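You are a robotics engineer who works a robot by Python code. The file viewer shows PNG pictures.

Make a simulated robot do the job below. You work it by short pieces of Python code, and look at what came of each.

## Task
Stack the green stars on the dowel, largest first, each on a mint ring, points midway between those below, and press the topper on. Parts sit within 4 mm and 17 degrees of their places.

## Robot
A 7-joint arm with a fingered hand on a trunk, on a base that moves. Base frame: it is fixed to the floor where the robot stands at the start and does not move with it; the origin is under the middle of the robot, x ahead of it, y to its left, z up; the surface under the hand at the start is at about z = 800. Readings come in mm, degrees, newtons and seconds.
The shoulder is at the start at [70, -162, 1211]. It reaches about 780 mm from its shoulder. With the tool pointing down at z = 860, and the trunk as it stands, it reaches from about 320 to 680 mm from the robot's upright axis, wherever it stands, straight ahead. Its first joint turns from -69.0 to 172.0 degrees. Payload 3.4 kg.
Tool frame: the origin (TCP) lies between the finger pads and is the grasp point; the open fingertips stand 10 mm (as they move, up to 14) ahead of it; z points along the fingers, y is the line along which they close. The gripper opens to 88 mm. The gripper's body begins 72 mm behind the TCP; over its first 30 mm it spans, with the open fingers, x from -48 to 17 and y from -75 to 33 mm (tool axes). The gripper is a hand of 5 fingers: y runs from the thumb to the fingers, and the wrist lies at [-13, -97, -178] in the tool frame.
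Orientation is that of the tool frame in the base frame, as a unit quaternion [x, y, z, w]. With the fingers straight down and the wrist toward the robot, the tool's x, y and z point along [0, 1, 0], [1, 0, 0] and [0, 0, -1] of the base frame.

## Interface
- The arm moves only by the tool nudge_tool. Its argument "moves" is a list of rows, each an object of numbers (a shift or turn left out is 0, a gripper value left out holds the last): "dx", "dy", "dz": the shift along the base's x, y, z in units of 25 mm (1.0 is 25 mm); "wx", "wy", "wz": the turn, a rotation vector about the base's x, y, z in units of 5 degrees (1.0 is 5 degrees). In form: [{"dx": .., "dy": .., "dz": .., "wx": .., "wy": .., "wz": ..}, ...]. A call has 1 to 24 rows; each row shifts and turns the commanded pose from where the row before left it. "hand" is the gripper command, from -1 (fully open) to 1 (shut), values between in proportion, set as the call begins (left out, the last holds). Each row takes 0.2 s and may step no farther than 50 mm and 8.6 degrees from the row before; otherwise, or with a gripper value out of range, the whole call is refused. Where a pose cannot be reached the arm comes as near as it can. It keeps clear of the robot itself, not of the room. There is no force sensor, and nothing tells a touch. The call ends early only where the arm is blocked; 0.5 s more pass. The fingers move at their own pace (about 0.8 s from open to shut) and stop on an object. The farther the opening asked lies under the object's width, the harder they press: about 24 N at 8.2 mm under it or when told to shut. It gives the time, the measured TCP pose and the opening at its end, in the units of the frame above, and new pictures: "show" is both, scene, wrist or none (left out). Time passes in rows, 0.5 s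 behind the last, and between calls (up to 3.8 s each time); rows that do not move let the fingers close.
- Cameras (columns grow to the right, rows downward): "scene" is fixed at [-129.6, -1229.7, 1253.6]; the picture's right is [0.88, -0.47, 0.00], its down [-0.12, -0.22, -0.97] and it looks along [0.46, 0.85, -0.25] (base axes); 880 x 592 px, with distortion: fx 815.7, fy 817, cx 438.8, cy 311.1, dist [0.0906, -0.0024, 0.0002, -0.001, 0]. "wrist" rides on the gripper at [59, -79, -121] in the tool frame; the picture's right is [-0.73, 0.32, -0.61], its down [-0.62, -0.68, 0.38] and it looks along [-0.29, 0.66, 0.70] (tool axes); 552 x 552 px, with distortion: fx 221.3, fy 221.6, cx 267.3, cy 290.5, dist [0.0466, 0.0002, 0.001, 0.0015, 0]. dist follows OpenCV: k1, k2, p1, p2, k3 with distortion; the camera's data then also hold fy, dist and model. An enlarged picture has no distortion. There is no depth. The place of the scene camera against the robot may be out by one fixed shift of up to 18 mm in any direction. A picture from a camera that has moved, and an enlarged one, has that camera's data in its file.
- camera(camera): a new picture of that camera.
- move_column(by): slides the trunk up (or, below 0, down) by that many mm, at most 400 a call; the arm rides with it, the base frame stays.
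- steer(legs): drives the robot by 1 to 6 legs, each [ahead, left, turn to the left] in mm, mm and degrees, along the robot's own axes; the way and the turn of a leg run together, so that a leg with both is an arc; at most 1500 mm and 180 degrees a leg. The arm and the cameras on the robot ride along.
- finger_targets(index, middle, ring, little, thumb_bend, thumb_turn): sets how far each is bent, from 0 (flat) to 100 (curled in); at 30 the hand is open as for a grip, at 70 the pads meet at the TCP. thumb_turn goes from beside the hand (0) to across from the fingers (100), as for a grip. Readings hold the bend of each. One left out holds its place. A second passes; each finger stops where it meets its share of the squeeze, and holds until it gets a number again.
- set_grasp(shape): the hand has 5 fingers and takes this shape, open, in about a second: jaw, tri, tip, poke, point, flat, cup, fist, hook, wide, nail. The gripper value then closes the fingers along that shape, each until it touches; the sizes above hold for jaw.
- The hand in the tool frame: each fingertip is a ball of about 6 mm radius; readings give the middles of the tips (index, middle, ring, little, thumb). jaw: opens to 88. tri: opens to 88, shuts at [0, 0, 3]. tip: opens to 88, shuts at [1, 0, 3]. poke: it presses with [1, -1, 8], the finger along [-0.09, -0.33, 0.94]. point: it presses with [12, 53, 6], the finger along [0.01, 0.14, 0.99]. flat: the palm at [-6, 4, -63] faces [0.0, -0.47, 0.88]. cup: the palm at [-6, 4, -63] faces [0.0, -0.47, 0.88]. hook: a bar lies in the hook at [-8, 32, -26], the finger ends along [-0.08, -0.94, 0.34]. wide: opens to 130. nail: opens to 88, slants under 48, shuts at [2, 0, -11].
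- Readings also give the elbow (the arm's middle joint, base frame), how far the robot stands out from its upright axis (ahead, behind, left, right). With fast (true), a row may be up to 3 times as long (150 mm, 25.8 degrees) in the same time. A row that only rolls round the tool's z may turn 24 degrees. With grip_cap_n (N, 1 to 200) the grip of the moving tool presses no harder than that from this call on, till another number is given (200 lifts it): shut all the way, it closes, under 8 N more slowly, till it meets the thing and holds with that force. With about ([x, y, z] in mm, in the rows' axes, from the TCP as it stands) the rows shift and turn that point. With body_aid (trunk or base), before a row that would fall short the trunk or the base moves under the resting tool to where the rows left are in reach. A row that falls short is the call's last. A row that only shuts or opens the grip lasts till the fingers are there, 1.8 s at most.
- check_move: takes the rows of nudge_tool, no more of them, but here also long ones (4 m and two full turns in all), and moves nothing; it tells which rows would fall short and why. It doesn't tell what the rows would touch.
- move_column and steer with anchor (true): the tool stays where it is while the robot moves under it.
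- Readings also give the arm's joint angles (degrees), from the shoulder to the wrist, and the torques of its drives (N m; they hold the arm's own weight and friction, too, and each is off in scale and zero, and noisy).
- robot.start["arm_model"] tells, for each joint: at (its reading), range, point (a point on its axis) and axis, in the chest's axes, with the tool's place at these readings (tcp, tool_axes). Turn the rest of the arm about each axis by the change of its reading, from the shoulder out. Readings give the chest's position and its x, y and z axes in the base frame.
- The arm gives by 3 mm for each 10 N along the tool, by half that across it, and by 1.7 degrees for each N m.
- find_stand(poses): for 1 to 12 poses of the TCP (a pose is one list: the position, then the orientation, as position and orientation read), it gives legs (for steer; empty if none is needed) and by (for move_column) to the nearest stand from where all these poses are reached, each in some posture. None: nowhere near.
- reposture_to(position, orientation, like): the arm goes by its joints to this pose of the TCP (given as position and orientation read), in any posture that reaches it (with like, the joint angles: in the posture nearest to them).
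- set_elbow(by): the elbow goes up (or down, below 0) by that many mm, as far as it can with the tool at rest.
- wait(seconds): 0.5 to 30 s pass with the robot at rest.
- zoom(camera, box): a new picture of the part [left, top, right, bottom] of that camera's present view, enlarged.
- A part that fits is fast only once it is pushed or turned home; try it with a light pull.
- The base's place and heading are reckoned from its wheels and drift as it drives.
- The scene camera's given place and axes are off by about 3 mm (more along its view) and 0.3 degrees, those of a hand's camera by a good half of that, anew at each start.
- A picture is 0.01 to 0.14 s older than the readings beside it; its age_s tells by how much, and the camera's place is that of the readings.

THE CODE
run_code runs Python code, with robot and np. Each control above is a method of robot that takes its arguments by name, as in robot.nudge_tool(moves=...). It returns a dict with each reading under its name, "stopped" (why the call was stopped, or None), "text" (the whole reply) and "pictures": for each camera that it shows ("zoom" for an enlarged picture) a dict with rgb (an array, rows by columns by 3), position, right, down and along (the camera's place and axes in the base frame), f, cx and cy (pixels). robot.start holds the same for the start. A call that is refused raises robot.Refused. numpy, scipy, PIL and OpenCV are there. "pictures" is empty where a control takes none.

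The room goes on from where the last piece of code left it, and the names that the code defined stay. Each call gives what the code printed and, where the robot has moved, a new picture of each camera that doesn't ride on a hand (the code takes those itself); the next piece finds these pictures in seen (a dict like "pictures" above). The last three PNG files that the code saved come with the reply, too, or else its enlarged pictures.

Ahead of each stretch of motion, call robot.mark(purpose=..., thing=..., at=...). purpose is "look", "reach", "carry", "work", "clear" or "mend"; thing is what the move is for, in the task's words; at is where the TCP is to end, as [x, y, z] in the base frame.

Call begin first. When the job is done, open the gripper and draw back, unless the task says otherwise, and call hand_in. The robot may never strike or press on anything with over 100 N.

Request:
begin()

```text
The code runs in /workdir/runs/start0.
time: 0.0
position: [447.3, -316.4, 1064.1]
orientation: [0.707, 0.707, 0.001, 0.0]
gripper_width: 88.0
shape: jaw
bend: [30.0, 30.0, 30.0, 30.0, 30.0, 97.0]
fingertips: [[5.2, 49.6, 2.9], [-8.9, 50.5, 2.6], [-22.9, 50.9, 0.2], [-36.4, 47.7, -15.8], [-0.1, -50.8, 1.3]]
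joint angles: [-18.5, 144.8, -14.5, 122.5, 53.2, -7.9, 89.8]
joint torques: [8.58, 7.34, 2.68, -1.91, -0.07, 0.02, 0.16]
elbow: [176.4, -346.7, 1437.3]
trunk travel left (down, up): [-697.0, 243.0]
robot x, y, heading: [-0.4, 2.6, -0.0]
stands out: [511.0, 261.0, 261.0, 416.0]
chest position: [1.3, -3.0, 1210.7]
chest axes: [[1.0, 0.0, -0.0003], [0.0, 1.0, 0.002], [0.0003, -0.002, 1.0]]
at 0 s; pictures: scene
```

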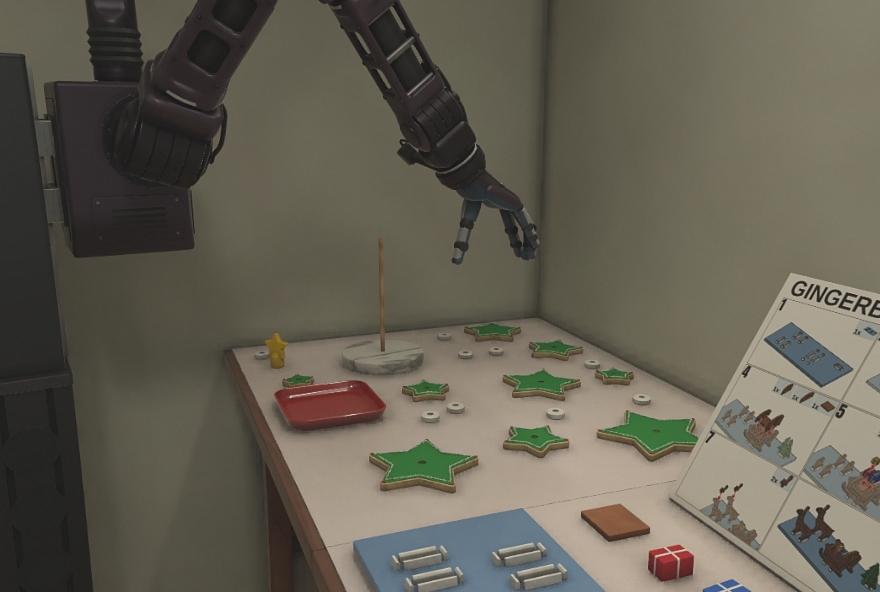

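```python
import json
from PIL import Image
print({k:v for k,v in robot.start.items() if k not in('pictures',)})
def save(p,name):
    Image.fromarray(p['rgb']).save(name)
def info(p):
    return {k:(np.round(v,4).tolist() if isinstance(v,(np.ndarray,list)) else v) for k,v in p.items() if k!='rgb'}
w0=robot.camera(camera='wrist')['pictures']['wrist']
print(info(w0)); save(w0,'w0.png')
z1=robot.zoom(camera='scene',box=[220,220,480,420])['pictures']['zoom']; save(z1,'z1.png'); print(info(z1),z1['rgb'].shape)
z2=robot.zoom(camera='scene',box=[420,290,720,500])['pictures']['zoom']; save(z2,'z2.png')
```

```text
{'stopped': None, 'text': 'time: 0.0\nposition: [447.3, -316.4, 1064.1]\norientation: [0.707, 0.707, 0.001, 0.0]\ngripper_width: 88.0\nshape: jaw\nbend: [30.0, 30.0, 30.0, 30.0, 30.0, 97.0]\nfingertips: [[5.2, 49.6, 2.9], [-8.9, 50.5, 2.6], [-22.9, 50.9, 0.2], [-36.4, 47.7, -15.8], [-0.1, -50.8, 1.3]]\njoint angles: [-18.5, 144.8, -14.5, 122.5, 53.2, -7.9, 89.8]\njoint torques: [8.58, 7.34, 2.68, -1.91, -0.07, 0.02, 0.16]\nelbow: [176.4, -346.7, 1437.3]\ntrunk travel left (down, up): [-697.0, 243.0]\nrobot x, y, heading: [-0.4, 2.6, -0.0]\nstands out: [511.0, 261.0, 261.0, 416.0]\nchest position: [1.3, -3.0, 1210.7]\nchest axes: [[1.0, 0.0, -0.0003], [0.0, 1.0, 0.002], [0.0003, -0.002, 1.0]]', 'time': 0.0, 'position': [447.3, -316.4, 1064.1], 'orientation': [0.707, 0.707, 0.001, 0.0], 'gripper_width': 88.0, 'shape': 'jaw', 'bend': [30.0, 30.0, 30.0, 30.0, 30.0, 97.0], 'fingertips': [[5.2, 49.6, 2.9], [-8.9, 50.5, 2.6], [-22.9, 50.9, 0.2], [-36.4, 47.7, -15.8], [-0.1, -50.8, 1.3]], 'joint angles': [-18.5, 144.8, -14.5, 122.5, 53.2, -7.9, 89.8], 'joint torques': [8.58, 7.34, 2.68, -1.91, -0.07, 0.02, 0.16], 'elbow': [176.4, -346.7, 1437.3], 'trunk travel left (down, up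)': [-697.0, 243.0], 'robot x, y, heading': [-0.4, 2.6, -0.0], 'stands out': [511.0, 261.0, 261.0, 416.0], 'chest position': [1.3, -3.0, 1210.7], 'chest axes': [[1.0, 0.0, -0.0003], [0.0, 1.0, 0.002], [0.0003, -0.002, 1.0]], 'arm_model': {'at': [-18.5, 144.83, -14.5, 122.5, 53.24, -7.93, 89.77], 'range': [[-66.0, 170.0], [-23.0, 147.0], [-147.0, 147.0], [2.0, 144.0], [-164.0, 164.0], [-81.0, 81.0], [-172.0, 172.0]], 'point': [[69.6, -92.7, 0.2], [69.6, -159.3, 0.3], [93.6, -212.5, 72.3], [174.5, -342.6, 227.5], [244.0, -348.3, 173.3], [349.9, -324.3, 32.9], [383.0, -324.5, -11.0]], 'axis': [[0.0, -1.0, 0.002], [-0.9484, 0.0006, 0.317], [0.2591, -0.5745, 0.7764], [0.4143, 0.7922, 0.448], [0.5966, 0.1353, -0.791], [0.7986, -0.0026, 0.6019], [0.6019, -0.0027, -0.7986]], 'slides': [False, False, False, False, False, False, False], 'tcp': [446.8, -312.3, -144.9], 'tool_axes': [[0.0005, 1.0, -0.003], [1.0, -0.0005, 0.0001], [0.0001, -0.003, -1.0]]}}
{'position': [368.0, -256.5, 1184.8], 'right': [0.3243, -0.7265, 0.6059], 'down': [-0.6815, -0.6235, -0.3829], 'along': [0.656, -0.2887, -0.6974], 'f': 221.3, 'cx': 267.3, 'cy': 290.5, 'fy': 221.6, 'dist': [0.0466, 0.0002, 0.001, 0.0015, 0.0], 'model': 'radial', 'age_s': 0.027}
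{'position': [-129.6, -1229.7, 1253.6], 'right': [0.8812, -0.4727, 0.0], 'down': [-0.1191, -0.222, -0.9677], 'along': [0.4574, 0.8528, -0.252], 'f': 2399.4, 'cx': 698.8, 'cy': 267.2, 'age_s': 0.038} (587, 880, 3)
at 0 s; pictures: w0.png, z1.png, z2.png
```

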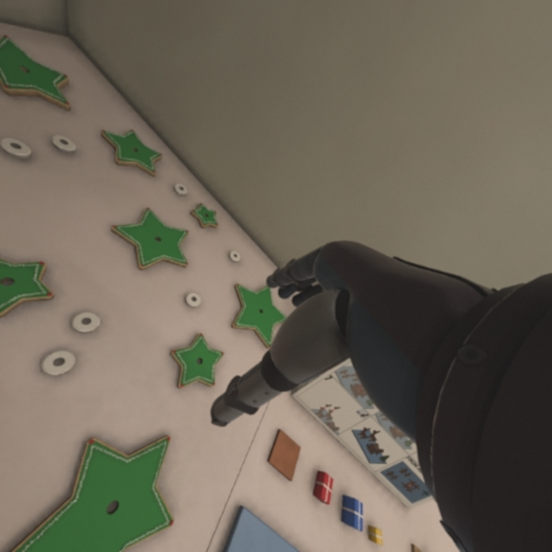

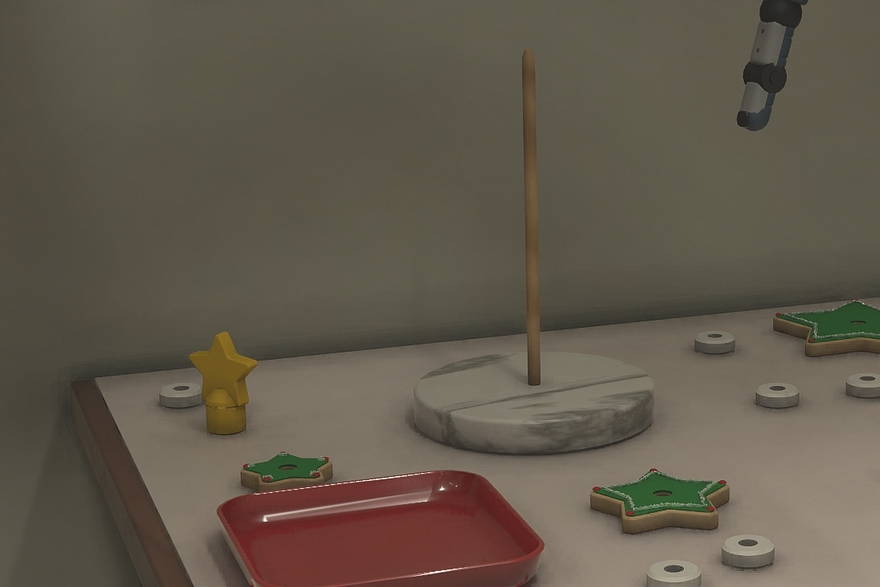

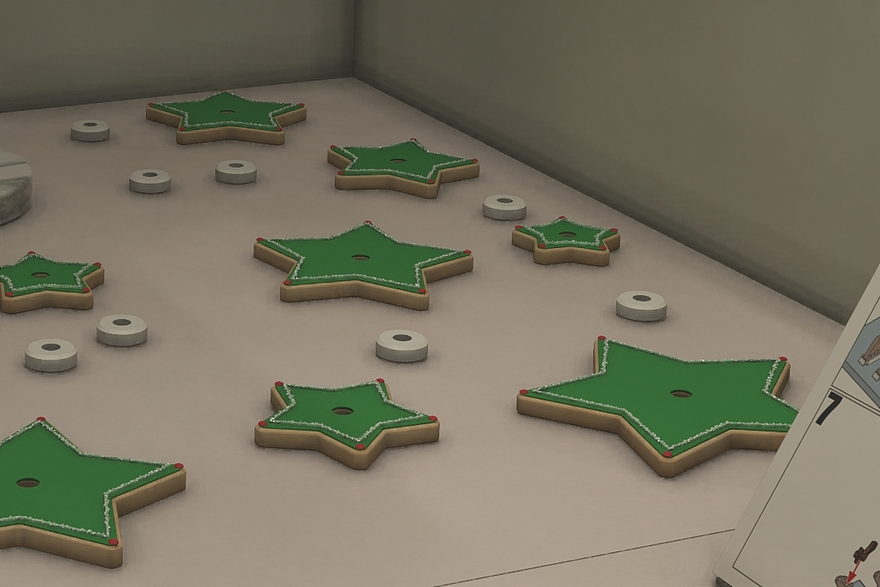

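```python
import time, cv2
from scipy.spatial.transform import Rotation as Rot
def cam(p):
    R=np.array([p['right'],p['down'],p['along']],float)
    u,s,vt=np.linalg.svd(R); R=u@vt
    K=np.array([[p['f'],0,p['cx']],[0,p.get('fy',p['f']),p['cy']],[0,0,1.]])
    d=np.array(p.get('dist',[0,0,0,0,0]),float)
    return np.array(p['position'],float),R,K,d
def ray(p,uv):
    c,R,K,d=cam(p)
    n=cv2.undistortPointsIter(np.array(uv,float).reshape(-1,1,2),K,d,None,None,(3,50,1e-9)).reshape(-1,2)
    v=np.c_[n,np.ones(len(n))]@R
    return c,v/np.linalg.norm(v,axis=1,keepdims=True)
def onz(p,uv,z):
    c,v=ray(p,uv)
    r=c+v*((z-c[2])/v[:,2])[:,None]
    return r[0] if np.ndim(uv)==1 else r
def proj(p,X):
    c,R,K,d=cam(p)
    Y=(np.array(X,float).reshape(-1,3)-c)@R.T
    uv=cv2.projectPoints(Y,np.zeros(3),np.zeros(3),K,d)[0].reshape(-1,2)
    return uv[0] if np.ndim(X)==1 else uv
def zoom(c,box):
    return robot.zoom(camera=c,box=[int(b) for b in box])['pictures']['zoom']
s0=robot.camera(camera='scene')['pictures']['scene']
print(info(s0))
Z={}
for n,b in dict(a=[240,315,387,413],b=[330,300,477,398],c=[350,410,497,508]).items():
    Z[n]=zoom('scene',b); save(Z[n],f'z{n}.png'); print(info(Z[n]))
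```

```text
{'position': [-129.6, -1229.7, 1253.6], 'right': [0.8812, -0.4727, 0.0], 'down': [-0.1191, -0.222, -0.9677], 'along': [0.4574, 0.8528, -0.252], 'f': 815.7, 'cx': 438.8, 'cy': 311.1, 'fy': 817.0, 'dist': [0.0906, -0.0024, 0.0002, -0.001, 0.0], 'model': 'radial', 'age_s': 0.038}
{'position': [-129.6, -1229.7, 1253.6], 'right': [0.8812, -0.4727, 0.0], 'down': [-0.1191, -0.222, -0.9677], 'along': [0.4574, 0.8528, -0.252], 'f': 4899.9, 'cx': 1188.6, 'cy': -23.3, 'age_s': 0.038}
{'position': [-129.6, -1229.7, 1253.6], 'right': [0.8812, -0.4727, 0.0], 'down': [-0.1191, -0.222, -0.9677], 'along': [0.4574, 0.8528, -0.252], 'f': 4891.5, 'cx': 651.0, 'cy': 66.5, 'age_s': 0.038}
{'position': [-129.6, -1229.7, 1253.6], 'right': [0.8812, -0.4727, 0.0], 'down': [-0.1191, -0.222, -0.9677], 'along': [0.4574, 0.8528, -0.252], 'f': 4894.3, 'cx': 531.0, 'cy': -588.8, 'age_s': 0.038}
at 0 s; pictures: za.png, zb.png, zc.png
```

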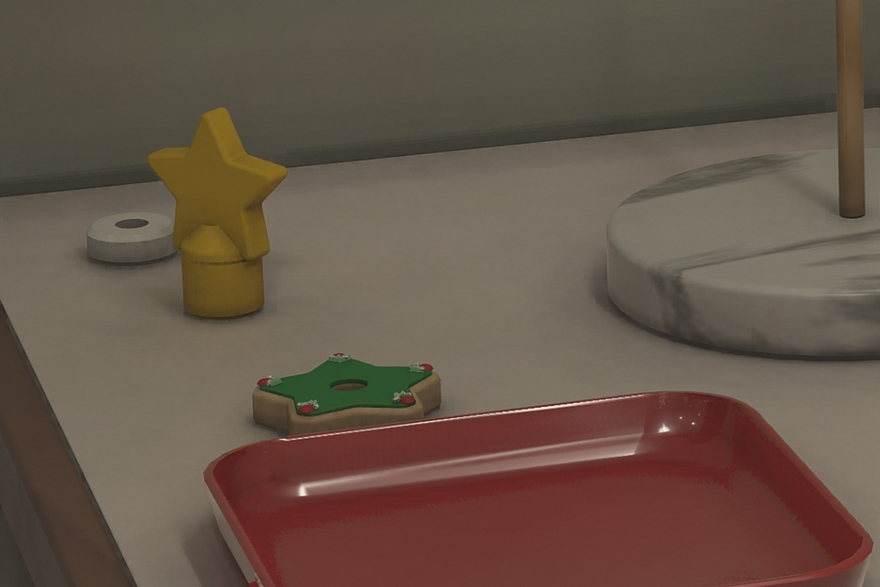

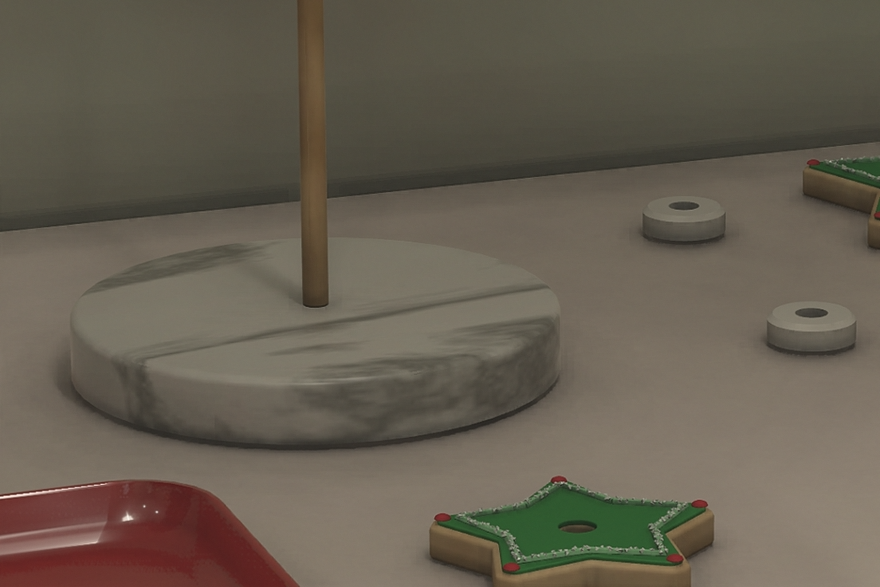

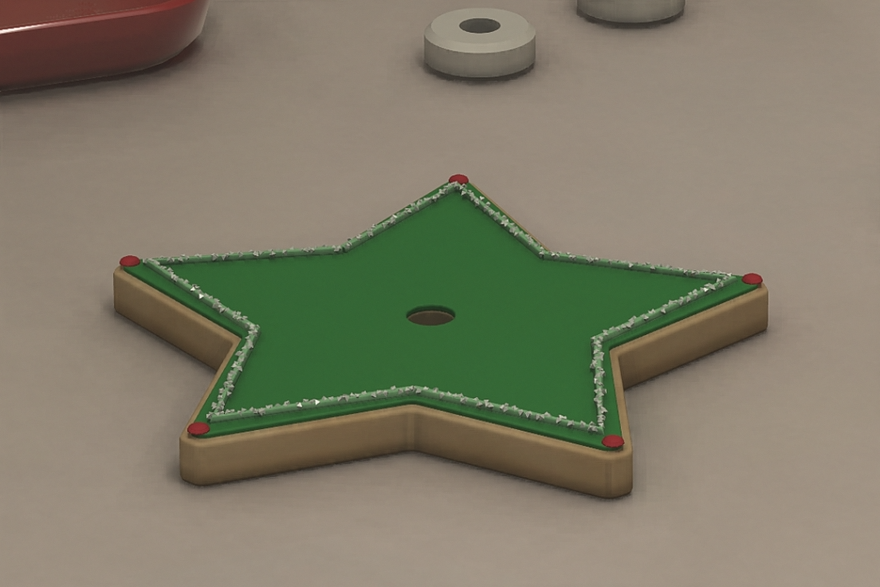

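```python
stars_px=dict(A=(422,463),B=(652,431),C=(542,382),D=(493,330),E=(555,348),F=(536,437),G=(425,388),H=(614,375),I=(298,379))
rings_px=dict(r1=(262,353),r2=(444,335),r3=(465,353),r4=(496,350),r5=(592,362),r6=(641,397),r7=(555,411),r8=(456,406),r9=(430,414))
for k,v in stars_px.items(): print(k,onz(s0,v,810).round(1))
for k,v in rings_px.items(): print(k,onz(s0,v,807).round(1))
print('dowel',onz(Z['b'],(315,302),820))
print('topper',onz(Z['a'],(223,305),800))
W={}
for n,b in dict(a=[0,20,200,220],b=[100,160,300,360],c=[0,280,270,550]).items():
    W[n]=zoom('wrist',b); save(W[n],f'w{n}.png'); print(info(W[n]),W[n]['rgb'].shape)
```

```text
A [ 299.6 -384.9  810. ]
B [ 625.4 -441.9  810. ]
C [ 608.1 -207.4  810. ]
D [700.2  90.1 810. ]
E [736.9 -65.8 810. ]
F [ 472.6 -385.3  810. ]
G [ 428.3 -143.4  810. ]
H [ 733.2 -234.4  810. ]
I [265.8  -6.6 810. ]
r1 [257.7 168.4 807. ]
r2 [602.7 114.  807. ]
r3 [580.6  -6.2 807. ]
r4 [639.9 -17.2 807. ]
r5 [ 750.6 -155.7  807. ]
r6 [ 707.9 -327.8  807. ]
r7 [ 556.2 -314.   807. ]
r8 [ 437.1 -227.9  807. ]
r9 [ 387.9 -237.8  807. ]
dowel [438.48730874  40.44547011 820.        ]
topper [265.27260756 103.39036157 800.        ]
{'position': [368.0, -256.5, 1184.8], 'right': [0.3243, -0.7265, 0.6059], 'down': [-0.6815, -0.6235, -0.3829], 'along': [0.656, -0.2887, -0.6974], 'f': 647.9, 'cx': 738.7, 'cy': 746.1, 'age_s': 0.027} (552, 552, 3)
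{'position': [368.0, -256.5, 1184.8], 'right': [0.3243, -0.7265, 0.6059], 'down': [-0.6815, -0.6235, -0.3829], 'along': [0.656, -0.2887, -0.6974], 'f': 619.2, 'cx': 459.1, 'cy': 359.2, 'age_s': 0.027} (552, 552, 3)
{'position': [368.0, -256.5, 1184.8], 'right': [0.3243, -0.7265, 0.6059], 'down': [-0.6815, -0.6235, -0.3829], 'along': [0.656, -0.2887, -0.6974], 'f': 477.5, 'cx': 546.0, 'cy': 23.6, 'age_s': 0.027} (552, 552, 3)
at 0 s; pictures: wa.png, wb.png, wc.png
```

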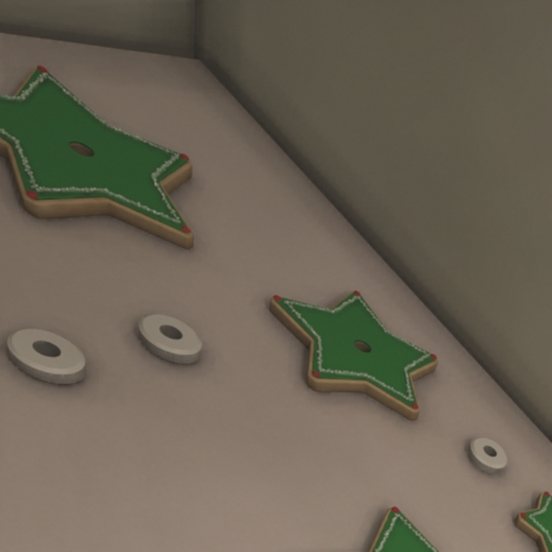

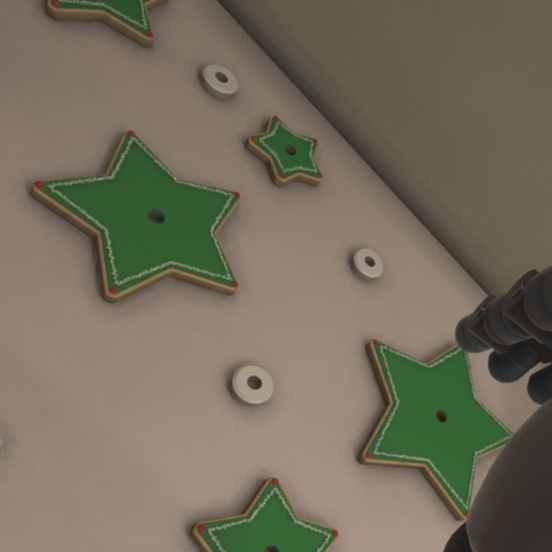

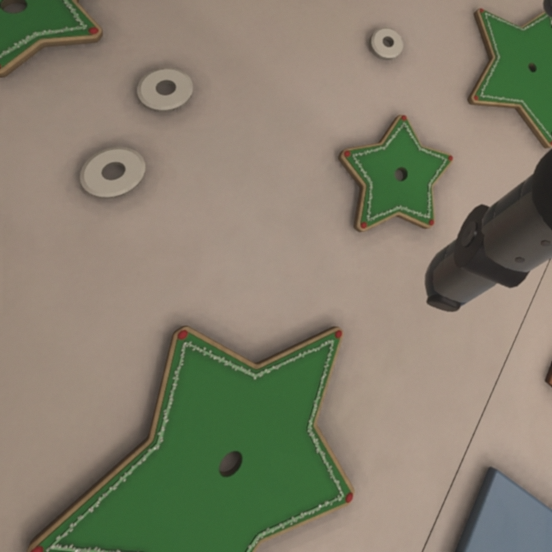

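```python
from scipy import ndimage as ndi
def reddots(p,amin=6):
    im=p['rgb'].astype(float)
    r,g,b=im[...,0],im[...,1],im[...,2]
    s=(r-g)/(r+g+1)
    m=(s>0.27)&(r>55)&((r-g)>25)
    L,n=ndi.label(m); out=[]
    for i in range(1,n+1):
        ys,xs=np.nonzero(L==i)
        if amin<=len(ys)<3000:
            w=(s[ys,xs]-0.2)
            out.append((np.average(xs,weights=w),np.average(ys,weights=w),len(ys)))
    return np.array(out).reshape(-1,3)
def zoomat(c,full,X,wpx):
    u,v=proj(full,X); H,Wd=full['rgb'].shape[:2]
    h=wpx*H/Wd
    l=int(np.clip(u-wpx/2,0,Wd-wpx)); t=int(np.clip(v-h/2,0,H-h))
    return zoom(c,[l,t,l+wpx,t+int(h)])
SZ={}
for k,v in stars_px.items():
    X=onz(s0,v,810); p=zoomat('scene',s0,X,147); SZ[k]=p
    d=reddots(p); P=onz(p,d[:,:2],811)
    r=np.linalg.norm(P[:,:2]-X[:2],axis=1); ok=r<85
    print(k,X.round(1)); 
    for a,b,c in zip(d[ok],P[ok],r[ok]): print('   ',a.round(1),b.round(1),round(c,1),round(np.degrees(np.arctan2(b[1]-X[1],b[0]-X[0])),1))
def grid(ims,name,cols=3,scale=1):
    ims=[i['rgb'] if isinstance(i,dict) else i for i in ims]
    h=max(i.shape[0] for i in ims); w=max(i.shape[1] for i in ims)
    rows=(len(ims)+cols-1)//cols
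    G=np.zeros((rows*h,cols*w,3),np.uint8)
    for n,i in enumerate(ims): G[n//cols*h:n//cols*h+i.shape[0],n%cols*w:n%cols*w+i.shape[1]]=i
    if scale!=1: G=cv2.resize(G,None,fx=scale,fy=scale,interpolation=cv2.INTER_AREA)
    Image.fromarray(G).save(name)
grid(list(SZ.values()),'g.png',3,0.6)
```

```text
A [ 299.6 -384.9  810. ]
    [470.6 160.6 125. ] [ 337.2 -325.1  811. ] 70.6 57.9
    [141.1 242.6 157. ] [ 254.5 -330.5  811. ] 70.7 129.6
    [764.3 260.5 163. ] [ 368.1 -401.7  811. ] 70.6 -13.7
    [209.8 410.2 204. ] [ 234.5 -410.1  811. ] 69.8 -158.8
    [624.9 423.  204. ] [ 304.8 -454.2  811. ] 69.5 -85.7
B [ 625.4 -441.9  810. ]
    [298.8 180.1 114. ] [ 643.6 -370.4  811. ] 73.7 75.8
    [687. 225. 113.] [ 705.8 -436.7  811. ] 80.5 3.7
    [131.9 295.4 140. ] [ 561.8 -408.   811. ] 72.1 152.0
    [439.6 429.  169. ] [ 573.2 -497.5  811. ] 76.3 -133.2
C [ 608.1 -207.4  810. ]
    [451.3 222.3  50. ] [ 645.7 -157.5  811. ] 62.5 53.0
    [219.8 259.8  79. ] [ 570.9 -153.8  811. ] 65.2 124.8
    [664.  286.3  86. ] [ 665.1 -229.3  811. ] 61.1 -21.0
    [278.  351.6  99. ] [ 544.7 -222.7  811. ] 65.2 -166.4
    [567.3 369.9 100. ] [ 603.  -269.5  811. ] 62.3 -94.7
D [700.2  90.1 810. ]
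    [435.2 250.9  19. ] [727.8 140.  811. ] 57.0 61.0
    [280.  281.6  39. ] [661.7 131.4 811. ] 56.5 133.0
    [602.6 282.8  44. ] [755.9  79.3 811. ] 56.7 -11.0
    [347.3 334.2  52. ] [649.5  67.1 811. ] 55.7 -155.6
    [554.5 334.9  52. ] [707.7  34.9 811. ] 55.8 -82.2
E [736.9 -65.8 810. ]
    [471.5 249.3  32. ] [774.3 -29.  811. ] 52.5 44.5
    [298.8 265.   54. ] [716.4 -17.4 811. ] 52.6 113.0
    [601.7 293.8  58. ] [780.9 -86.8 811. ] 48.7 -25.4
    [315.3 320.3  68. ] [688.  -67.7 811. ] 49.0 -177.9
    [508.7 339.4  62. ] [ 727.8 -110.6  811. ] 45.7 -101.4
F [ 472.6 -385.3  810. ]
    [513.9 233.2 113. ] [ 507.9 -362.9  811. ] 41.8 32.4
    [296.8 239.8 126. ] [ 461.2 -342.4  811. ] 44.4 104.8
    [626.9 314.  144. ] [ 502.9 -413.2  811. ] 41.1 -42.6
    [261.5 325.2 146. ] [ 427.5 -379.7  811. ] 45.4 172.9
    [470.9 374.5 153. ] [ 453.3 -423.5  811. ] 42.8 -116.8
G [ 428.3 -143.4  810. ]
    [432.1 252.   60. ] [ 441.8 -111.   811. ] 35.1 67.4
    [573.6 276.5  84. ] [ 466.2 -146.3  811. ] 38.0 -4.5
    [316.  290.1  89. ] [ 400.8 -123.4  811. ] 34.0 144.0
    [549.1 331.   94. ] [ 440.5 -180.   811. ] 38.6 -71.6
    [385.  339.9  94. ] [ 400.  -165.7  811. ] 36.0 -141.7
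H [ 733.2 -234.4  810. ]
    [437. 255.  44.] [ 754.2 -206.   811. ] 35.4 53.7
    [343.8 275.7  77. ] [ 719.3 -207.9  811. ] 30.0 117.8
    [548.7 281.9  78. ] [ 766.2 -239.1  811. ] 33.3 -8.1
    [394.5 315.4  79. ] [ 710.1 -241.1  811. ] 24.1 -164.0
    [524.1 319.4  83. ] [ 739.1 -260.4  811. ] 26.6 -77.3
    [235.9 328.7  83. ] [ 665.1 -229.4  811. ] 68.3 175.7
I [265.8  -6.6 810. ]
    [522.3 283.2  42. ] [289.   -7.1 811. ] 23.1 -1.3
    [357.3 298.2  51. ] [245.1   2.3 811. ] 22.5 156.8
    [727.6 311.    6. ] [330. -55. 811.] 80.4 -37.1
    [720.7 312.    6. ] [328.1 -54.9 811. ] 78.8 -37.8
    [501.9 316.1  83. ] [274.9 -30.1 811. ] 25.3 -68.9
    [713.7 313.    6. ] [326.1 -54.8 811. ] 77.2 -38.6
    [695.6 315.    6. ] [321.2 -54.  811. ] 72.9 -40.6
    [688.7 316.    6. ] [319.3 -53.8 811. ] 71.4 -41.5
    [681. 317.   7.] [317.2 -53.6 811. ] 69.6 -42.5
    [400.9 325.4  91. ] [248.6 -24.5 811. ] 24.9 -134.0
    [630.6 323.    6. ] [303.5 -51.7 811. ] 58.8 -50.2
    [623.6 324.    6. ] [301.6 -51.6 811. ] 57.5 -51.6
    [616.5 325.    6. ] [299.6 -51.4 811. ] 56.2 -53.0
    [598.1 327.    7. ] [294.7 -50.6 811. ] 52.7 -56.8
    [591.2 328.    7. ] [292.8 -50.5 811. ] 51.5 -58.5
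    [583.7 329.    8. ] [290.7 -50.3 811. ] 50.3 -60.3
    [558.6 332.    6. ] [284.  -49.4 811. ] 46.5 -67.0
    [526.5 336.    6. ] [275.4 -48.3 811. ] 42.8 -77.1
    [518. 337.   7.] [273.1 -48.  811. ] 42.1 -80.0
    [510.4 338.    6. ] [271.1 -47.8 811. ] 41.5 -82.8
    [502.5 339.    6. ] [269.  -47.5 811. ] 41.1 -85.6
    [495.1 340.    7. ] [267.  -47.3 811. ] 40.8 -88.4
    [706.  341.2   9. ] [316.  -74.7 811. ] 84.6 -53.7
    [435.4 347.5 136. ] [251.1 -45.4 811. ] 41.6 -110.8
at 0 s; pictures: g.png
```

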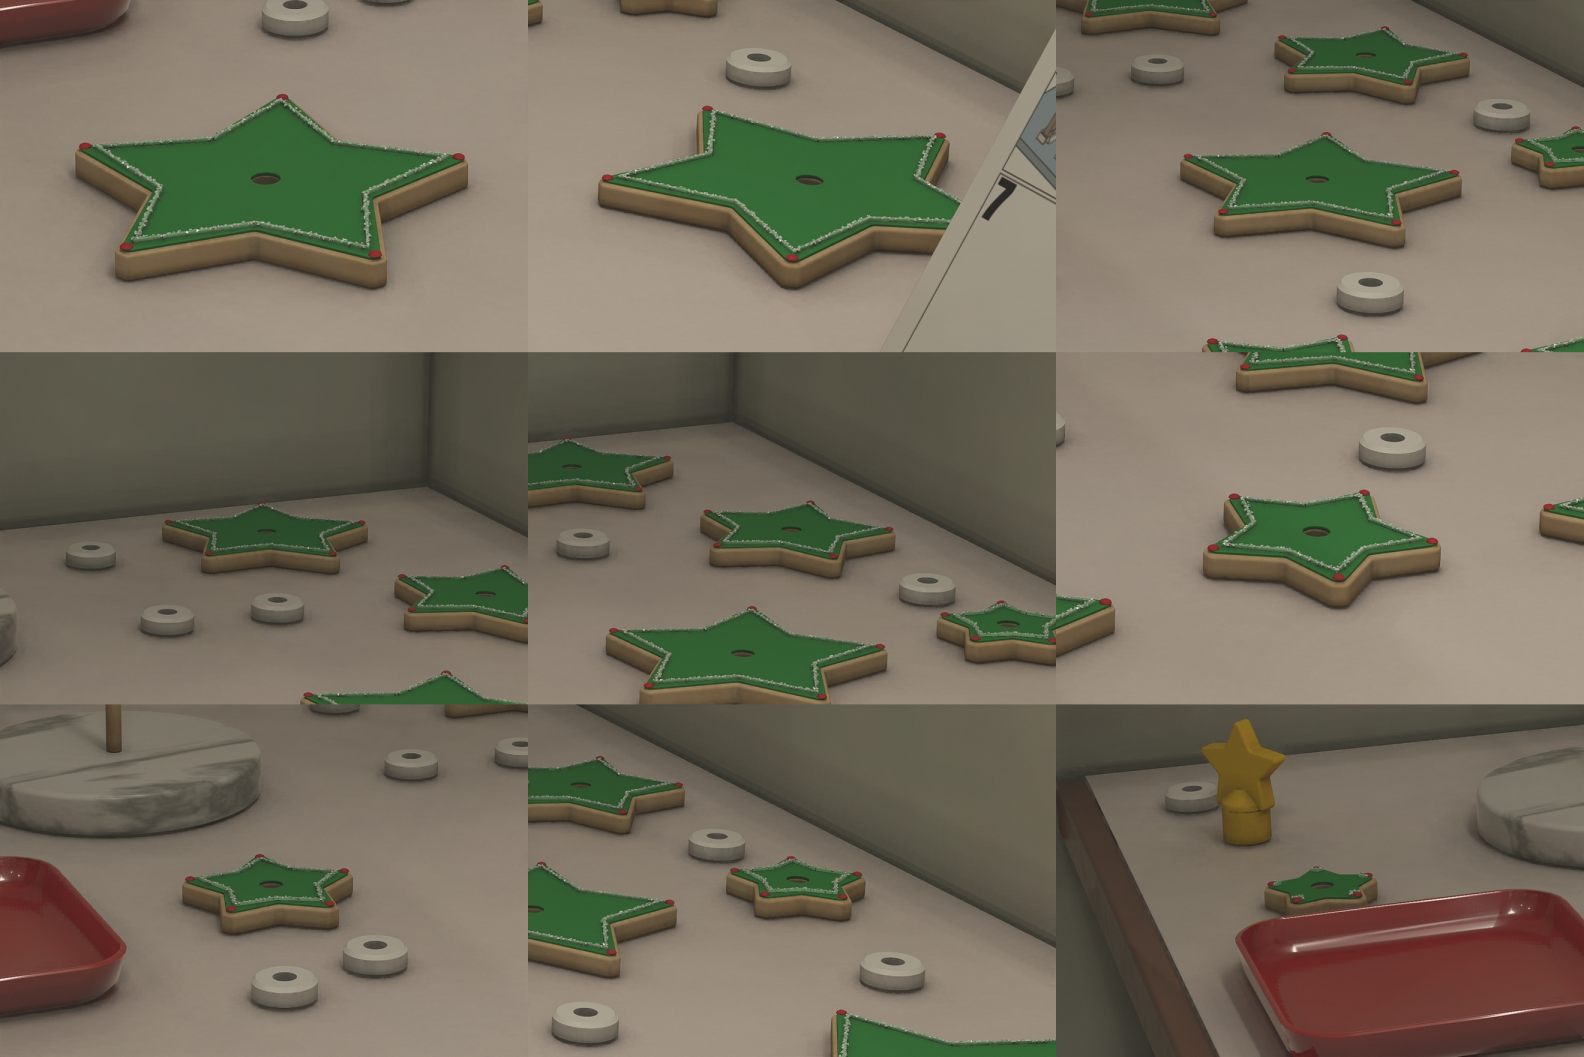

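```python
SD={}
for k,v in stars_px.items():
    X=onz(s0,v,810); p=SZ[k]
    d=reddots(p,15); P=onz(p,d[:,:2],811)
    R0=dict(A=70.2,B=76.6,C=63.3,D=56.4,E=49.7,F=43,G=36.3,H=29.8,I=23)[k]
    r=np.linalg.norm(P[:,:2]-X[:2],axis=1); ok=abs(r-R0)<7
    SD[k]=(d[ok,:2],P[ok])
WZ={};WD={}
for k,wpx in dict(A=250,B=100,C=100,D=140,E=92,F=92,G=120,H=92).items():
    X=onz(s0,stars_px[k],810); p=zoomat('wrist',w0,X,wpx); WZ[k]=p
    d=reddots(p,4)
    if len(d)==0: print(k,'none'); continue
    P=onz(p,d[:,:2],811)
    print(k,X.round(1))
    pr=[]
    for a,b in zip(d,P):
        e=np.linalg.norm(SD[k][1]-b,axis=1); j=e.argmin()
        print('  ',a.round(1),b.round(1),(b-SD[k][1][j]).round(1))
        if e[j]<22: pr.append((j,a[:2]))
    WD[k]=pr
grid(list(WZ.values()),'g.png',4,0.7)
```

```text
A [ 299.6 -384.9  810. ]
   [514.5  56.3  12. ] [ 590.  -379.3  811. ] [221.8  22.4   0. ]
   [436.5  77.6  14. ] [ 534.8 -332.6  811. ] [166.7  69.1   0. ]
   [374.9 116.5  26. ] [ 486.9 -311.2  811. ] [118.8  90.5   0. ]
   [487.1 121.4  11. ] [ 529.1 -384.8  811. ] [161.   16.9   0. ]
   [466.5 191.1  17. ] [ 477.8 -395.6  811. ] [109.7   6.1   0. ]
   [393.  194.2  26. ] [ 451.7 -350.3  811. ] [83.6 51.4  0. ]
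   [196.9 312.5  73. ] [ 358.8 -293.9  811. ] [21.6 31.3  0. ]
   [366.  311.8  44. ] [ 390.4 -373.1  811. ] [22.2 28.6  0. ]
   [377.5 489.   52. ] [ 324.6 -427.6  811. ] [19.8 26.6  0. ]
   [ 39.1 547.5 104. ] [ 274.2 -299.3  811. ] [19.7 31.2  0. ]
B [ 625.4 -441.9  810. ]
   [134.   36.2  67. ] [ 675.  -340.5  811. ] [31.5 29.9  0. ]
   [119.4 260.9  97. ] [ 590.  -379.6  811. ] [28.2 28.4  0. ]
   [313.6 376.8  47. ] [ 600.6 -471.8  811. ] [27.4 25.7  0. ]
   [ 54.3 415.3 115. ] [ 529.1 -385.1  811. ] [-32.7  22.9   0. ]
C [ 608.1 -207.4  810. ]
   [549.9   0.7  10. ] [ 803.5 -203.7  811. ] [138.4  25.5   0. ]
   [484.7  68.   68. ] [ 746.1 -205.3  811. ] [81. 24.  0.]
   [  3.7  85.9 100. ] [ 603.2 -114.9  811. ] [32.4 39.   0. ]
   [394.8 105.6  76. ] [ 699.6 -193.2  811. ] [34.5 36.1  0. ]
   [390.5 283.8 101. ] [ 634.7 -235.1  811. ] [-30.4  -5.8   0. ]
   [148.3 297.  161. ] [ 574.9 -186.4  811. ] [  4.  -32.6   0. ]
D [700.2  90.1 810. ]
   [54.8 43.2 74. ] [769.7 194.4 811. ] [41.9 54.4  0. ]
   [259.5 169.1  53. ] [798.5 131.5 811. ] [42.6 52.2  0. ]
   [ 40.  223.4 107. ] [687.4 118.2 811. ] [ 25.8 -13.2   0. ]
   [261.5 273.2  70. ] [747.7  84.4 811. ] [-8.1  5.1  0. ]
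   [506.7 364.8  34. ] [815.3  17.1 811. ] [ 59.5 -62.2   0. ]
   [392.2 371.6  58. ] [755.8  29.3 811. ] [48.1 -5.6  0. ]
   [447.4 481.1  59. ] [725.6 -23.6 811. ] [ 17.9 -58.5   0. ]
E [736.9 -65.8 810. ]
   [219.3  15.2  90. ] [815.4  16.8 811. ] [41.  45.8  0. ]
   [ 50.9  24.9 131. ] [755.8  29.2 811. ] [-18.5  58.2   0. ]
   [380.8 148.3  78. ] [821.8 -43.6 811. ] [ 47.5 -14.6   0. ]
   [131.6 185.7 140. ] [725.6 -23.7 811. ] [ 9.2 -6.2  0. ]
   [341.4 253.  103. ] [766.4 -68.7 811. ] [-14.5  18.1   0. ]
   [299.8 470.8 130. ] [ 679.8 -118.6  811. ] [-48.  -8.   0.]
F [ 472.6 -385.3  810. ]
   [ 83.8  90.7 229. ] [ 486.8 -311.6  811. ] [25.6 30.8  0. ]
   [374.9 103.1 143. ] [ 529.1 -385.1  811. ] [ 21.2 -22.2   0. ]
   [321.4 284.2 185. ] [ 477.8 -396.   811. ] [-25.1  17.2   0. ]
   [130.5 292.2 250. ] [ 451.7 -350.5  811. ] [-9.5 -8.2  0. ]
G [ 428.3 -143.4  810. ]
   [188.9  25.2 219. ] [ 494.1 -106.9  811. ] [28.  39.4  0. ]
   [222.4 165.7 241. ] [ 467.2 -142.1  811. ] [1.  4.3 0. ]
   [  7.9 244.1 271. ] [ 425.7 -127.5  811. ] [-16.  -16.5   0. ]
H [ 733.2 -234.4  810. ]
   [217.4  81.   66. ] [ 792.1 -169.4  811. ] [38.  36.5  0. ]
   [169.2 125.3  83. ] [ 756.1 -170.6  811. ] [ 2.  35.3  0. ]
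   [302.7 130.6  56. ] [ 804.4 -203.3  811. ] [50.2  2.7  0. ]
   [231.6 205.7  82. ] [ 746.1 -205.3  811. ] [-8.1  0.7  0. ]
   [313. 205.  64.] [ 776.  -225.4  811. ] [ 9.8 13.7  0. ]
   [133.8 246.5  95. ] [ 699.6 -193.1  811. ] [-19.7  14.8   0. ]
   [129.1 440.5 122. ] [ 634.7 -235.   811. ] [-75.4   6.    0. ]
at 0 s; pictures: g.png
```

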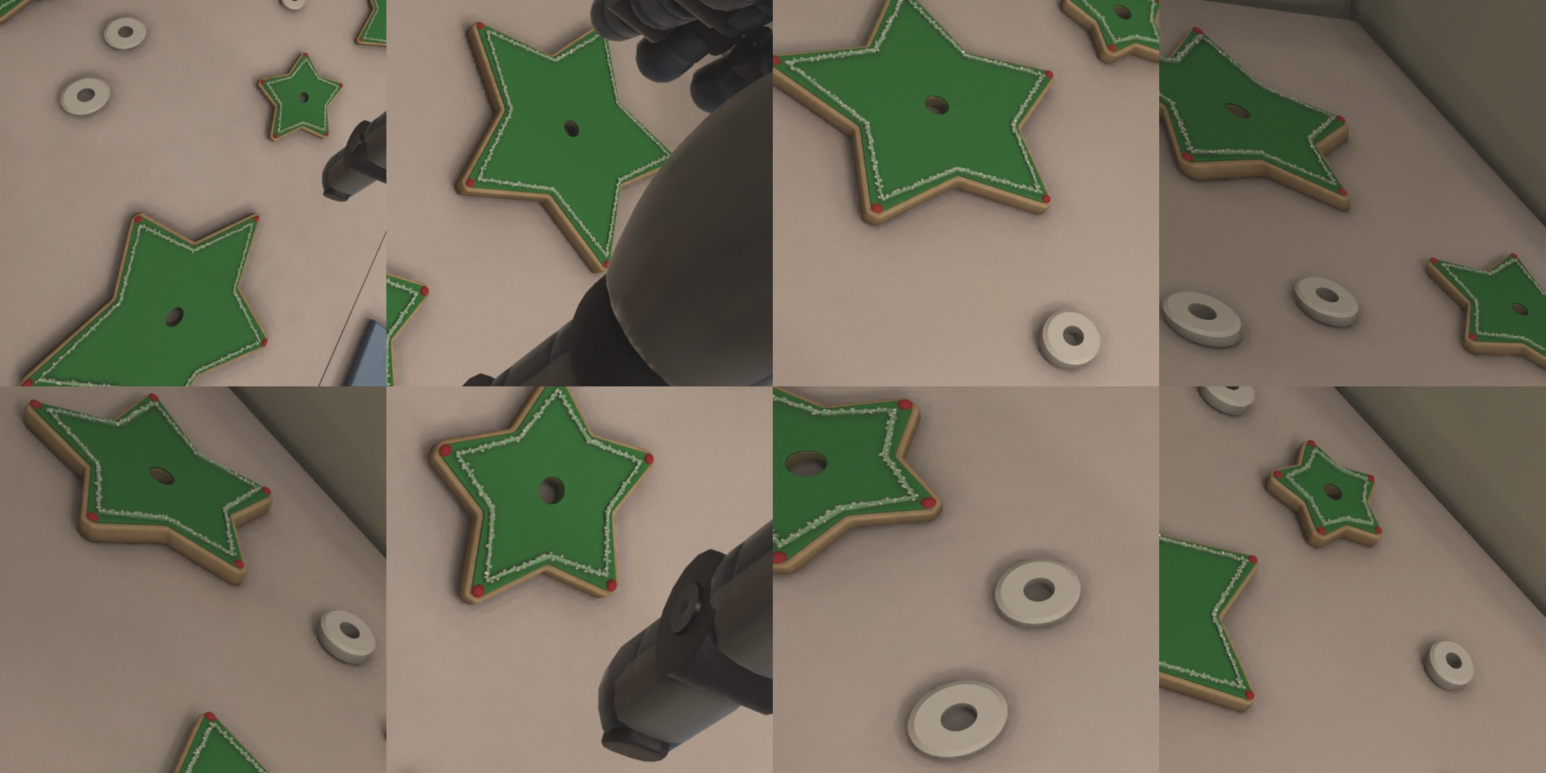

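```python
from scipy.optimize import least_squares
pairs=[]
for k,p in WZ.items():
    d=reddots(p,30); P=onz(p,d[:,:2],811)
    for a,b in zip(d,P):
        if min(a[0],a[1],552-a[0],552-a[1])<8: continue
        best=None
        for kk in SD:
            for j,S in enumerate(SD[kk][1]):
                off=np.array([22+(S[0]-330)*0.042,33+(S[1]+250)*0.05,0])
                e=np.linalg.norm(S+off-b)
                if best is None or e<best[0]: best=(e,kk,j)
        if best[0]<9 and best[1]==k: pairs.append((k,best[2],a[:2]))
print(len(pairs))
def adj(p,sh,rv):
    q=dict(p); q['position']=np.array(p['position'])+sh
    M=Rot.from_rotvec(np.radians(rv)).as_matrix()
    for n in('right','down','along'): q[n]=M@np.array(p[n])
    return q
def res(x,show=False):
    r=[]
    for k,j,uv in pairs:
        Pw=onz(adj(WZ[k],x[7:10],x[10:13]),uv,x[6])
        ps=adj(SZ[k],x[:3],x[3:6])
        e=(proj(ps,Pw)-SD[k][0][j])
        r+=list(e/np.array([1.5,1.0]))
        if show: print(k,j,Pw.round(1),e.round(1))
    r+=list(x[:3]/9)+list(x[3:6]/0.25)+list(x[7:10]/1.5)+list(x[10:13]/0.15)
    return np.array(r)
x0=np.zeros(13); x0[6]=815
o=least_squares(res,x0); print(o.x.round(2)); res(o.x,True)
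C=np.linalg.inv(o.jac.T@o.jac); print(np.sqrt(np.diag(C)).round(2))
```

```text
29
[ 2.7200e+00 -7.8000e-01  7.6800e+00  2.7000e-01 -1.3000e-01 -1.4000e-01
  8.0942e+02 -8.0000e-02  2.0000e-02 -2.1000e-01 -1.3000e-01  2.0000e-02
  3.0000e-02]
A 0 [ 358.6 -294.8  809.4] [-0.5  0.3]
A 2 [ 390.3 -374.4  809.4] [ 0.3 -0.2]
A 4 [ 324.3 -429.2  809.4] [-0.  -0.2]
B 0 [ 676.1 -341.5  809.4] [0.2 0.3]
B 2 [ 590.8 -380.8  809.4] [0.  0.2]
B 3 [ 601.7 -473.5  809.4] [-1.9 -0.5]
C 2 [ 700.3 -193.6  809.4] [ 0.3 -0.2]
C 4 [ 635.4 -235.6  809.4] [ 0.2 -0.5]
C 3 [ 575.3 -186.9  809.4] [ 0.4 -0.4]
D 0 [769.5 194.1 809.4] [0.3 0.8]
D 2 [798.5 131.3 809.4] [-0.4 -0.2]
D 3 [687.4 118.  809.4] [-0.1 -0.3]
D 4 [747.8  84.2 809.4] [-0.1 -0.2]
E 0 [815.7  16.8 809.4] [-1.2  0.5]
E 1 [756.1  29.1 809.4] [-0.1 -0.1]
E 2 [822.4 -43.7 809.4] [-0.3  0.1]
E 3 [726.  -23.8 809.4] [ 0.  -0.2]
E 4 [767.  -68.8 809.4] [-0.2 -0.2]
F 1 [ 487.1 -312.6  809.4] [0.1 0.2]
F 2 [ 529.7 -386.4  809.4] [0.3 0.4]
F 4 [ 478.1 -397.3  809.4] [0.3 0.5]
F 3 [ 451.9 -351.7  809.4] [0.3 0.3]
G 1 [ 494.2 -107.2  809.4] [-0.1 -0.2]
G 3 [ 467.2 -142.5  809.4] [-0.2 -0.3]
H 0 [ 793.1 -169.7  809.4] [1.5 0.8]
H 1 [ 757.  -171.   809.4] [ 0.2 -0.2]
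H 2 [ 805.4 -203.7  809.4] [ 0.3 -0.1]
H 3 [ 747.  -205.7  809.4] [ 0.  -0.2]
H 4 [ 777.  -225.9  809.4] [ 0.3 -0.3]
[4.79 8.11 1.99 0.04 0.03 0.13 3.54 1.49 1.5  1.48 0.09 0.08 0.12]
at 0 s; pictures: none, as the robot has not moved
```

```python
XS=o.x.copy()
def sc(p): return adj(p,XS[:3],XS[3:6])
def fitstar(P):
    P=np.array(P)[:,:2]
    best=None
    c0=P.mean(0)
    def rs(x):
        d=P-x[:2]; a=np.arctan2(d[:,1],d[:,0])
        k=np.round((a-x[3])/np.radians(72)); aa=x[3]+k*np.radians(72)
        return (d-x[2]*np.c_[np.cos(aa),np.sin(aa)]).ravel()
    for j in range(len(P)):
        d=P[j]-c0
        oo=least_squares(rs,[*c0,np.linalg.norm(d),np.arctan2(d[1],d[0])])
        if best is None or oo.cost<best.cost: best=oo
    x=best.x
    return x[:2],x[2],np.degrees(x[3])%72,np.sqrt(2*best.cost/len(P))
ST={}
for k in 'BACDEFGHI':
    P=onz(sc(SZ[k]),SD[k][0],809.4)
    ST[k]=fitstar(P); print(k,len(P),ST[k][0].round(1),np.round(ST[k][1:],2))
RZ={}
for k,v in rings_px.items():
    X=onz(s0,v,807); RZ[k]=zoomat('scene',s0,X,74)
grid(list(RZ.values()),'g.png',3,0.6)
zt=zoom('scene',[344,225,418,274]); save(zt,'zt.png')
ztop=zoom('scene',[240,326,314,375]); save(ztop,'ztop.png')
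print(info(zt),info(ztop))
```

```text
B 4 [ 660.6 -419.7] [7.996e+01 6.730e+00 5.000e-02]
A 5 [ 319.7 -356.5] [72.94 57.69  0.12]
C 5 [ 638.9 -169.9] [66.01 50.92  0.29]
D 5 [740.9 142.8] [59.14 60.85  0.43]
E 5 [777.6 -18.1] [51.99 42.34  0.27]
F 5 [ 496.5 -356.2] [44.81 29.94  0.08]
G 5 [ 456.4 -106.3] [37.87 70.58  0.17]
H 5 [ 775.8 -195.1] [30.92 56.15  0.31]
I 4 [286.8  35.8] [24.15  5.89  0.27]
{'position': [-129.6, -1229.7, 1253.6], 'right': [0.8812, -0.4727, 0.0], 'down': [-0.1191, -0.222, -0.9677], 'along': [0.4574, 0.8528, -0.252], 'f': 9721.8, 'cx': 1127.9, 'cy': 1025.2, 'age_s': 0.038} {'position': [-129.6, -1229.7, 1253.6], 'right': [0.8812, -0.4727, 0.0], 'down': [-0.1191, -0.222, -0.9677], 'along': [0.4574, 0.8528, -0.252], 'f': 9799.8, 'cx': 2374.3, 'cy': -177.5, 'age_s': 0.038}
at 0 s; pictures: g.png, zt.png, ztop.png
```

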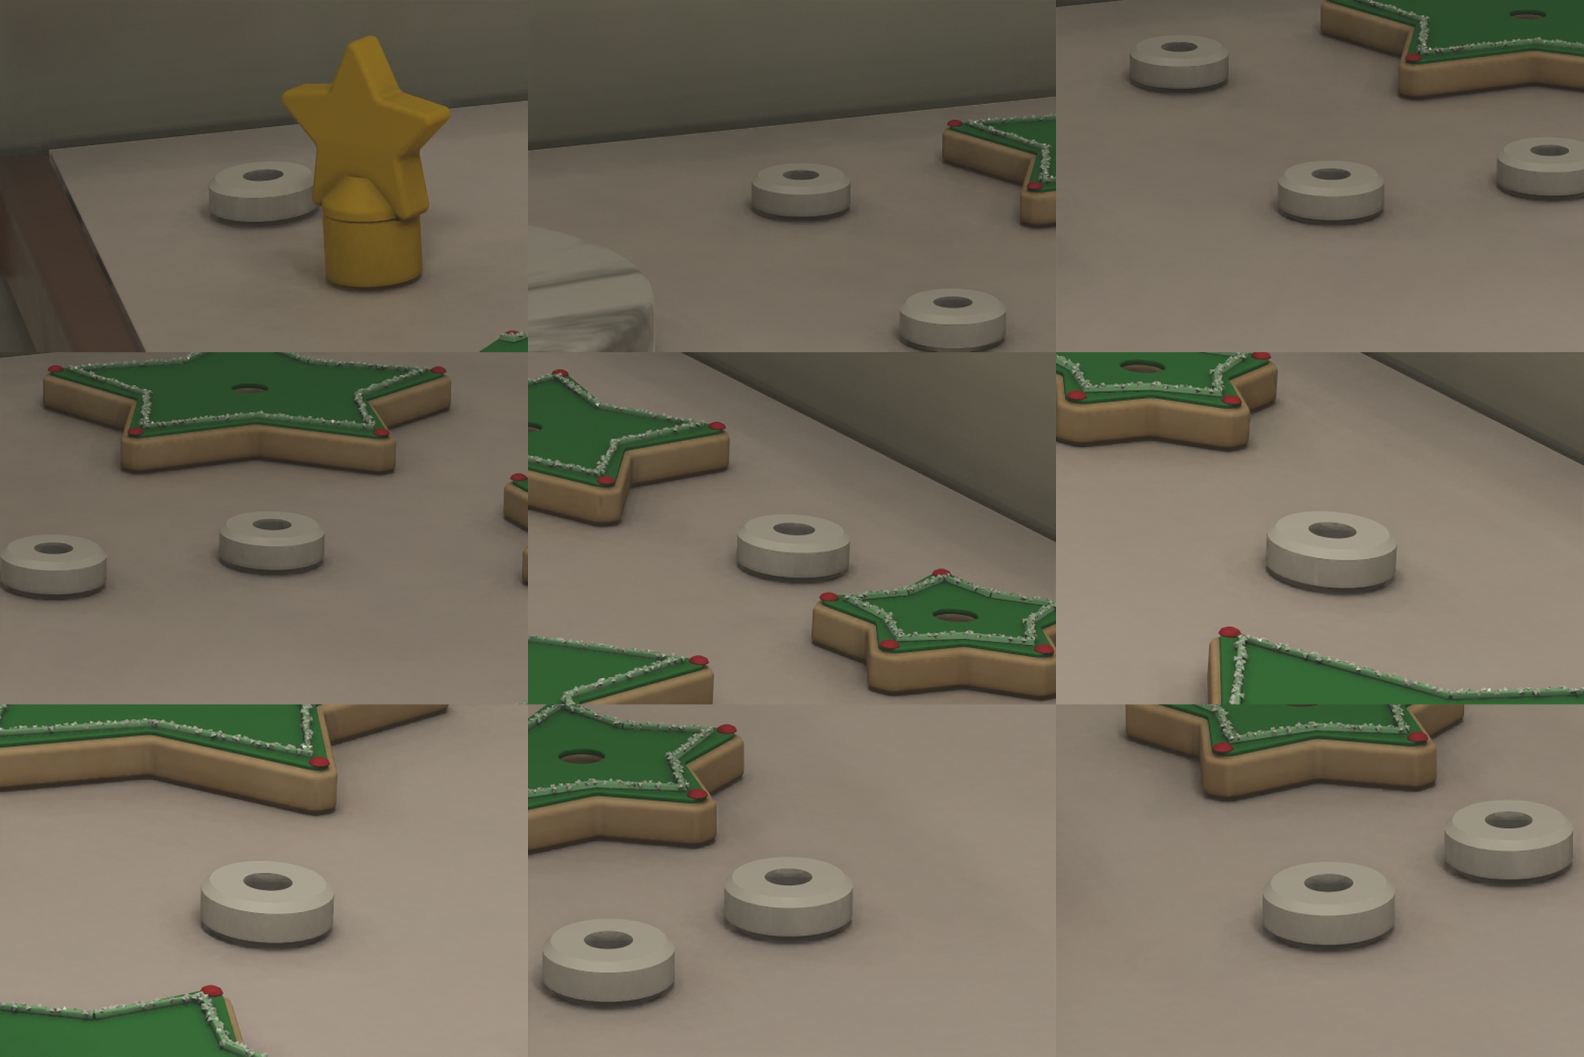

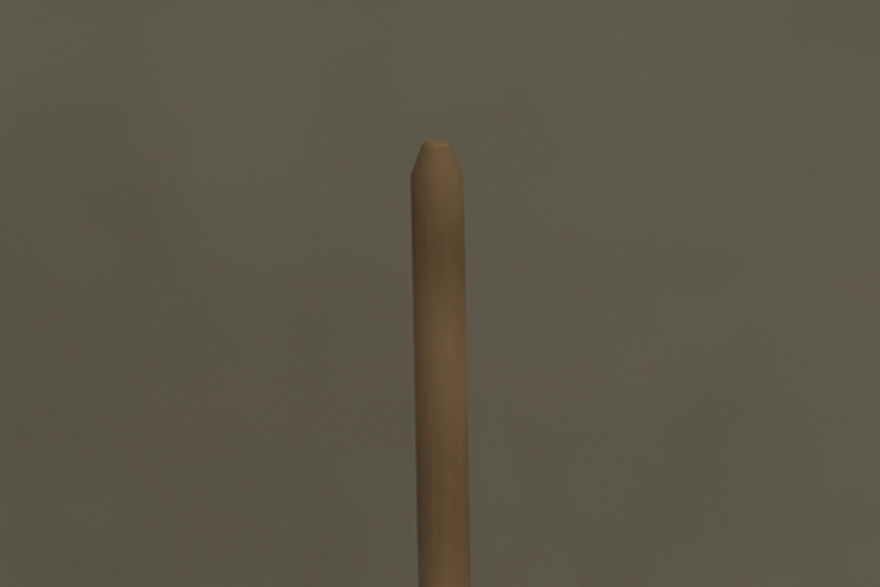

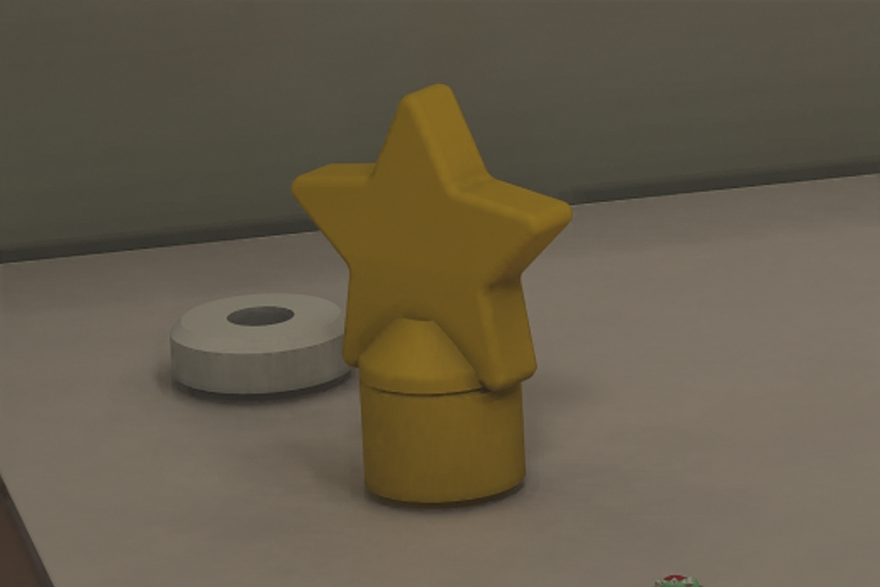

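```python
def hole(p,uv0,rad=70,frac=0.5):
    im=p['rgb'].astype(float).mean(2); im=ndi.gaussian_filter(im,1)
    u,v=[int(round(a)) for a in uv0]
    y0,x0=max(v-rad,0),max(u-rad,0)
    sub=im[y0:v+rad,x0:u+rad]
    hi=np.percentile(sub,90); lo=im[v-3:v+4,u-3:u+4].mean()
    m=sub<lo+(hi-lo)*frac
    L,n=ndi.label(m); mm=ndi.binary_fill_holes(L==L[v-y0,u-x0])
    cs,_=cv2.findContours(mm.astype(np.uint8),cv2.RETR_EXTERNAL,cv2.CHAIN_APPROX_NONE)
    c=max(cs,key=len).reshape(-1,2)+[x0,y0]
    return c.astype(float)
def circ(P):
    P=np.array(P)[:,:2]; A=np.c_[2*P,np.ones(len(P))]; s=np.linalg.lstsq(A,(P**2).sum(1),rcond=None)[0]
    return s[:2],np.sqrt(s[2]+s[0]**2+s[1]**2)
hp=dict(r1=(263,175),r2=(801-528,175),r3=(1331-1056,174),r4=(272,524-352),r5=(794-528,529-352),r6=(1332-1056,530-352),r7=(268,881-704),r8=(788-528,877-704),r9=(1329-1056,883-704))
RG={}
for k in RZ:
    c=hole(RZ[k],np.array(hp[k])/0.6,55,0.6)
    P=onz(sc(RZ[k]),c,808); cc,r=circ(P); RG[k]=cc; print(k,cc.round(1),round(2*r,2),np.ptp(c,axis=0))
p=sc(RZ['r9']); dist=(np.r_[RG['r9'],808]-p['position'])@p['along']; print('mm/px',dist/p['f'], 'ring dia',132/0.6*dist/p['f'])
save(RZ['r9'],'r9.png')
pb=sc(Z['b'])
for z in (818,820,822): print(z,onz(pb,(315.5,302),z))
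# base bottom edge
P=onz(pb,[(72,385),(130,423),(200,438),(300,444),(400,438),(480,421),(540,395)],800); print(circ(P))
```

```text
r1 [278.4 217.7] 10.08 [68. 19.]
r2 [637.1 162.6] 10.01 [60. 16.]
r3 [613.6  36.4] 10.12 [65. 18.]
r4 [675.4  27. ] 10.14 [64. 18.]
r5 [ 786.3 -121.2] 10.27 [69. 21.]
r6 [ 740.  -301.9] 10.19 [80. 27.]
r7 [ 583.4 -287.3] 10.26 [82. 29.]
r8 [ 461.1 -194.8] 10.18 [79. 27.]
r9 [ 409.4 -209. ] 10.23 [82. 29.]
mm/px 0.12664642828120365 ring dia 27.862214221864804
818 [468.16437897  90.84185156 818.        ]
820 [465.47966951  84.88033355 820.        ]
822 [462.79496006  78.91881554 822.        ]
(array([464.56370587,  83.72677509]), np.float64(75.48762674571535))
at 0 s; pictures: r9.png
```

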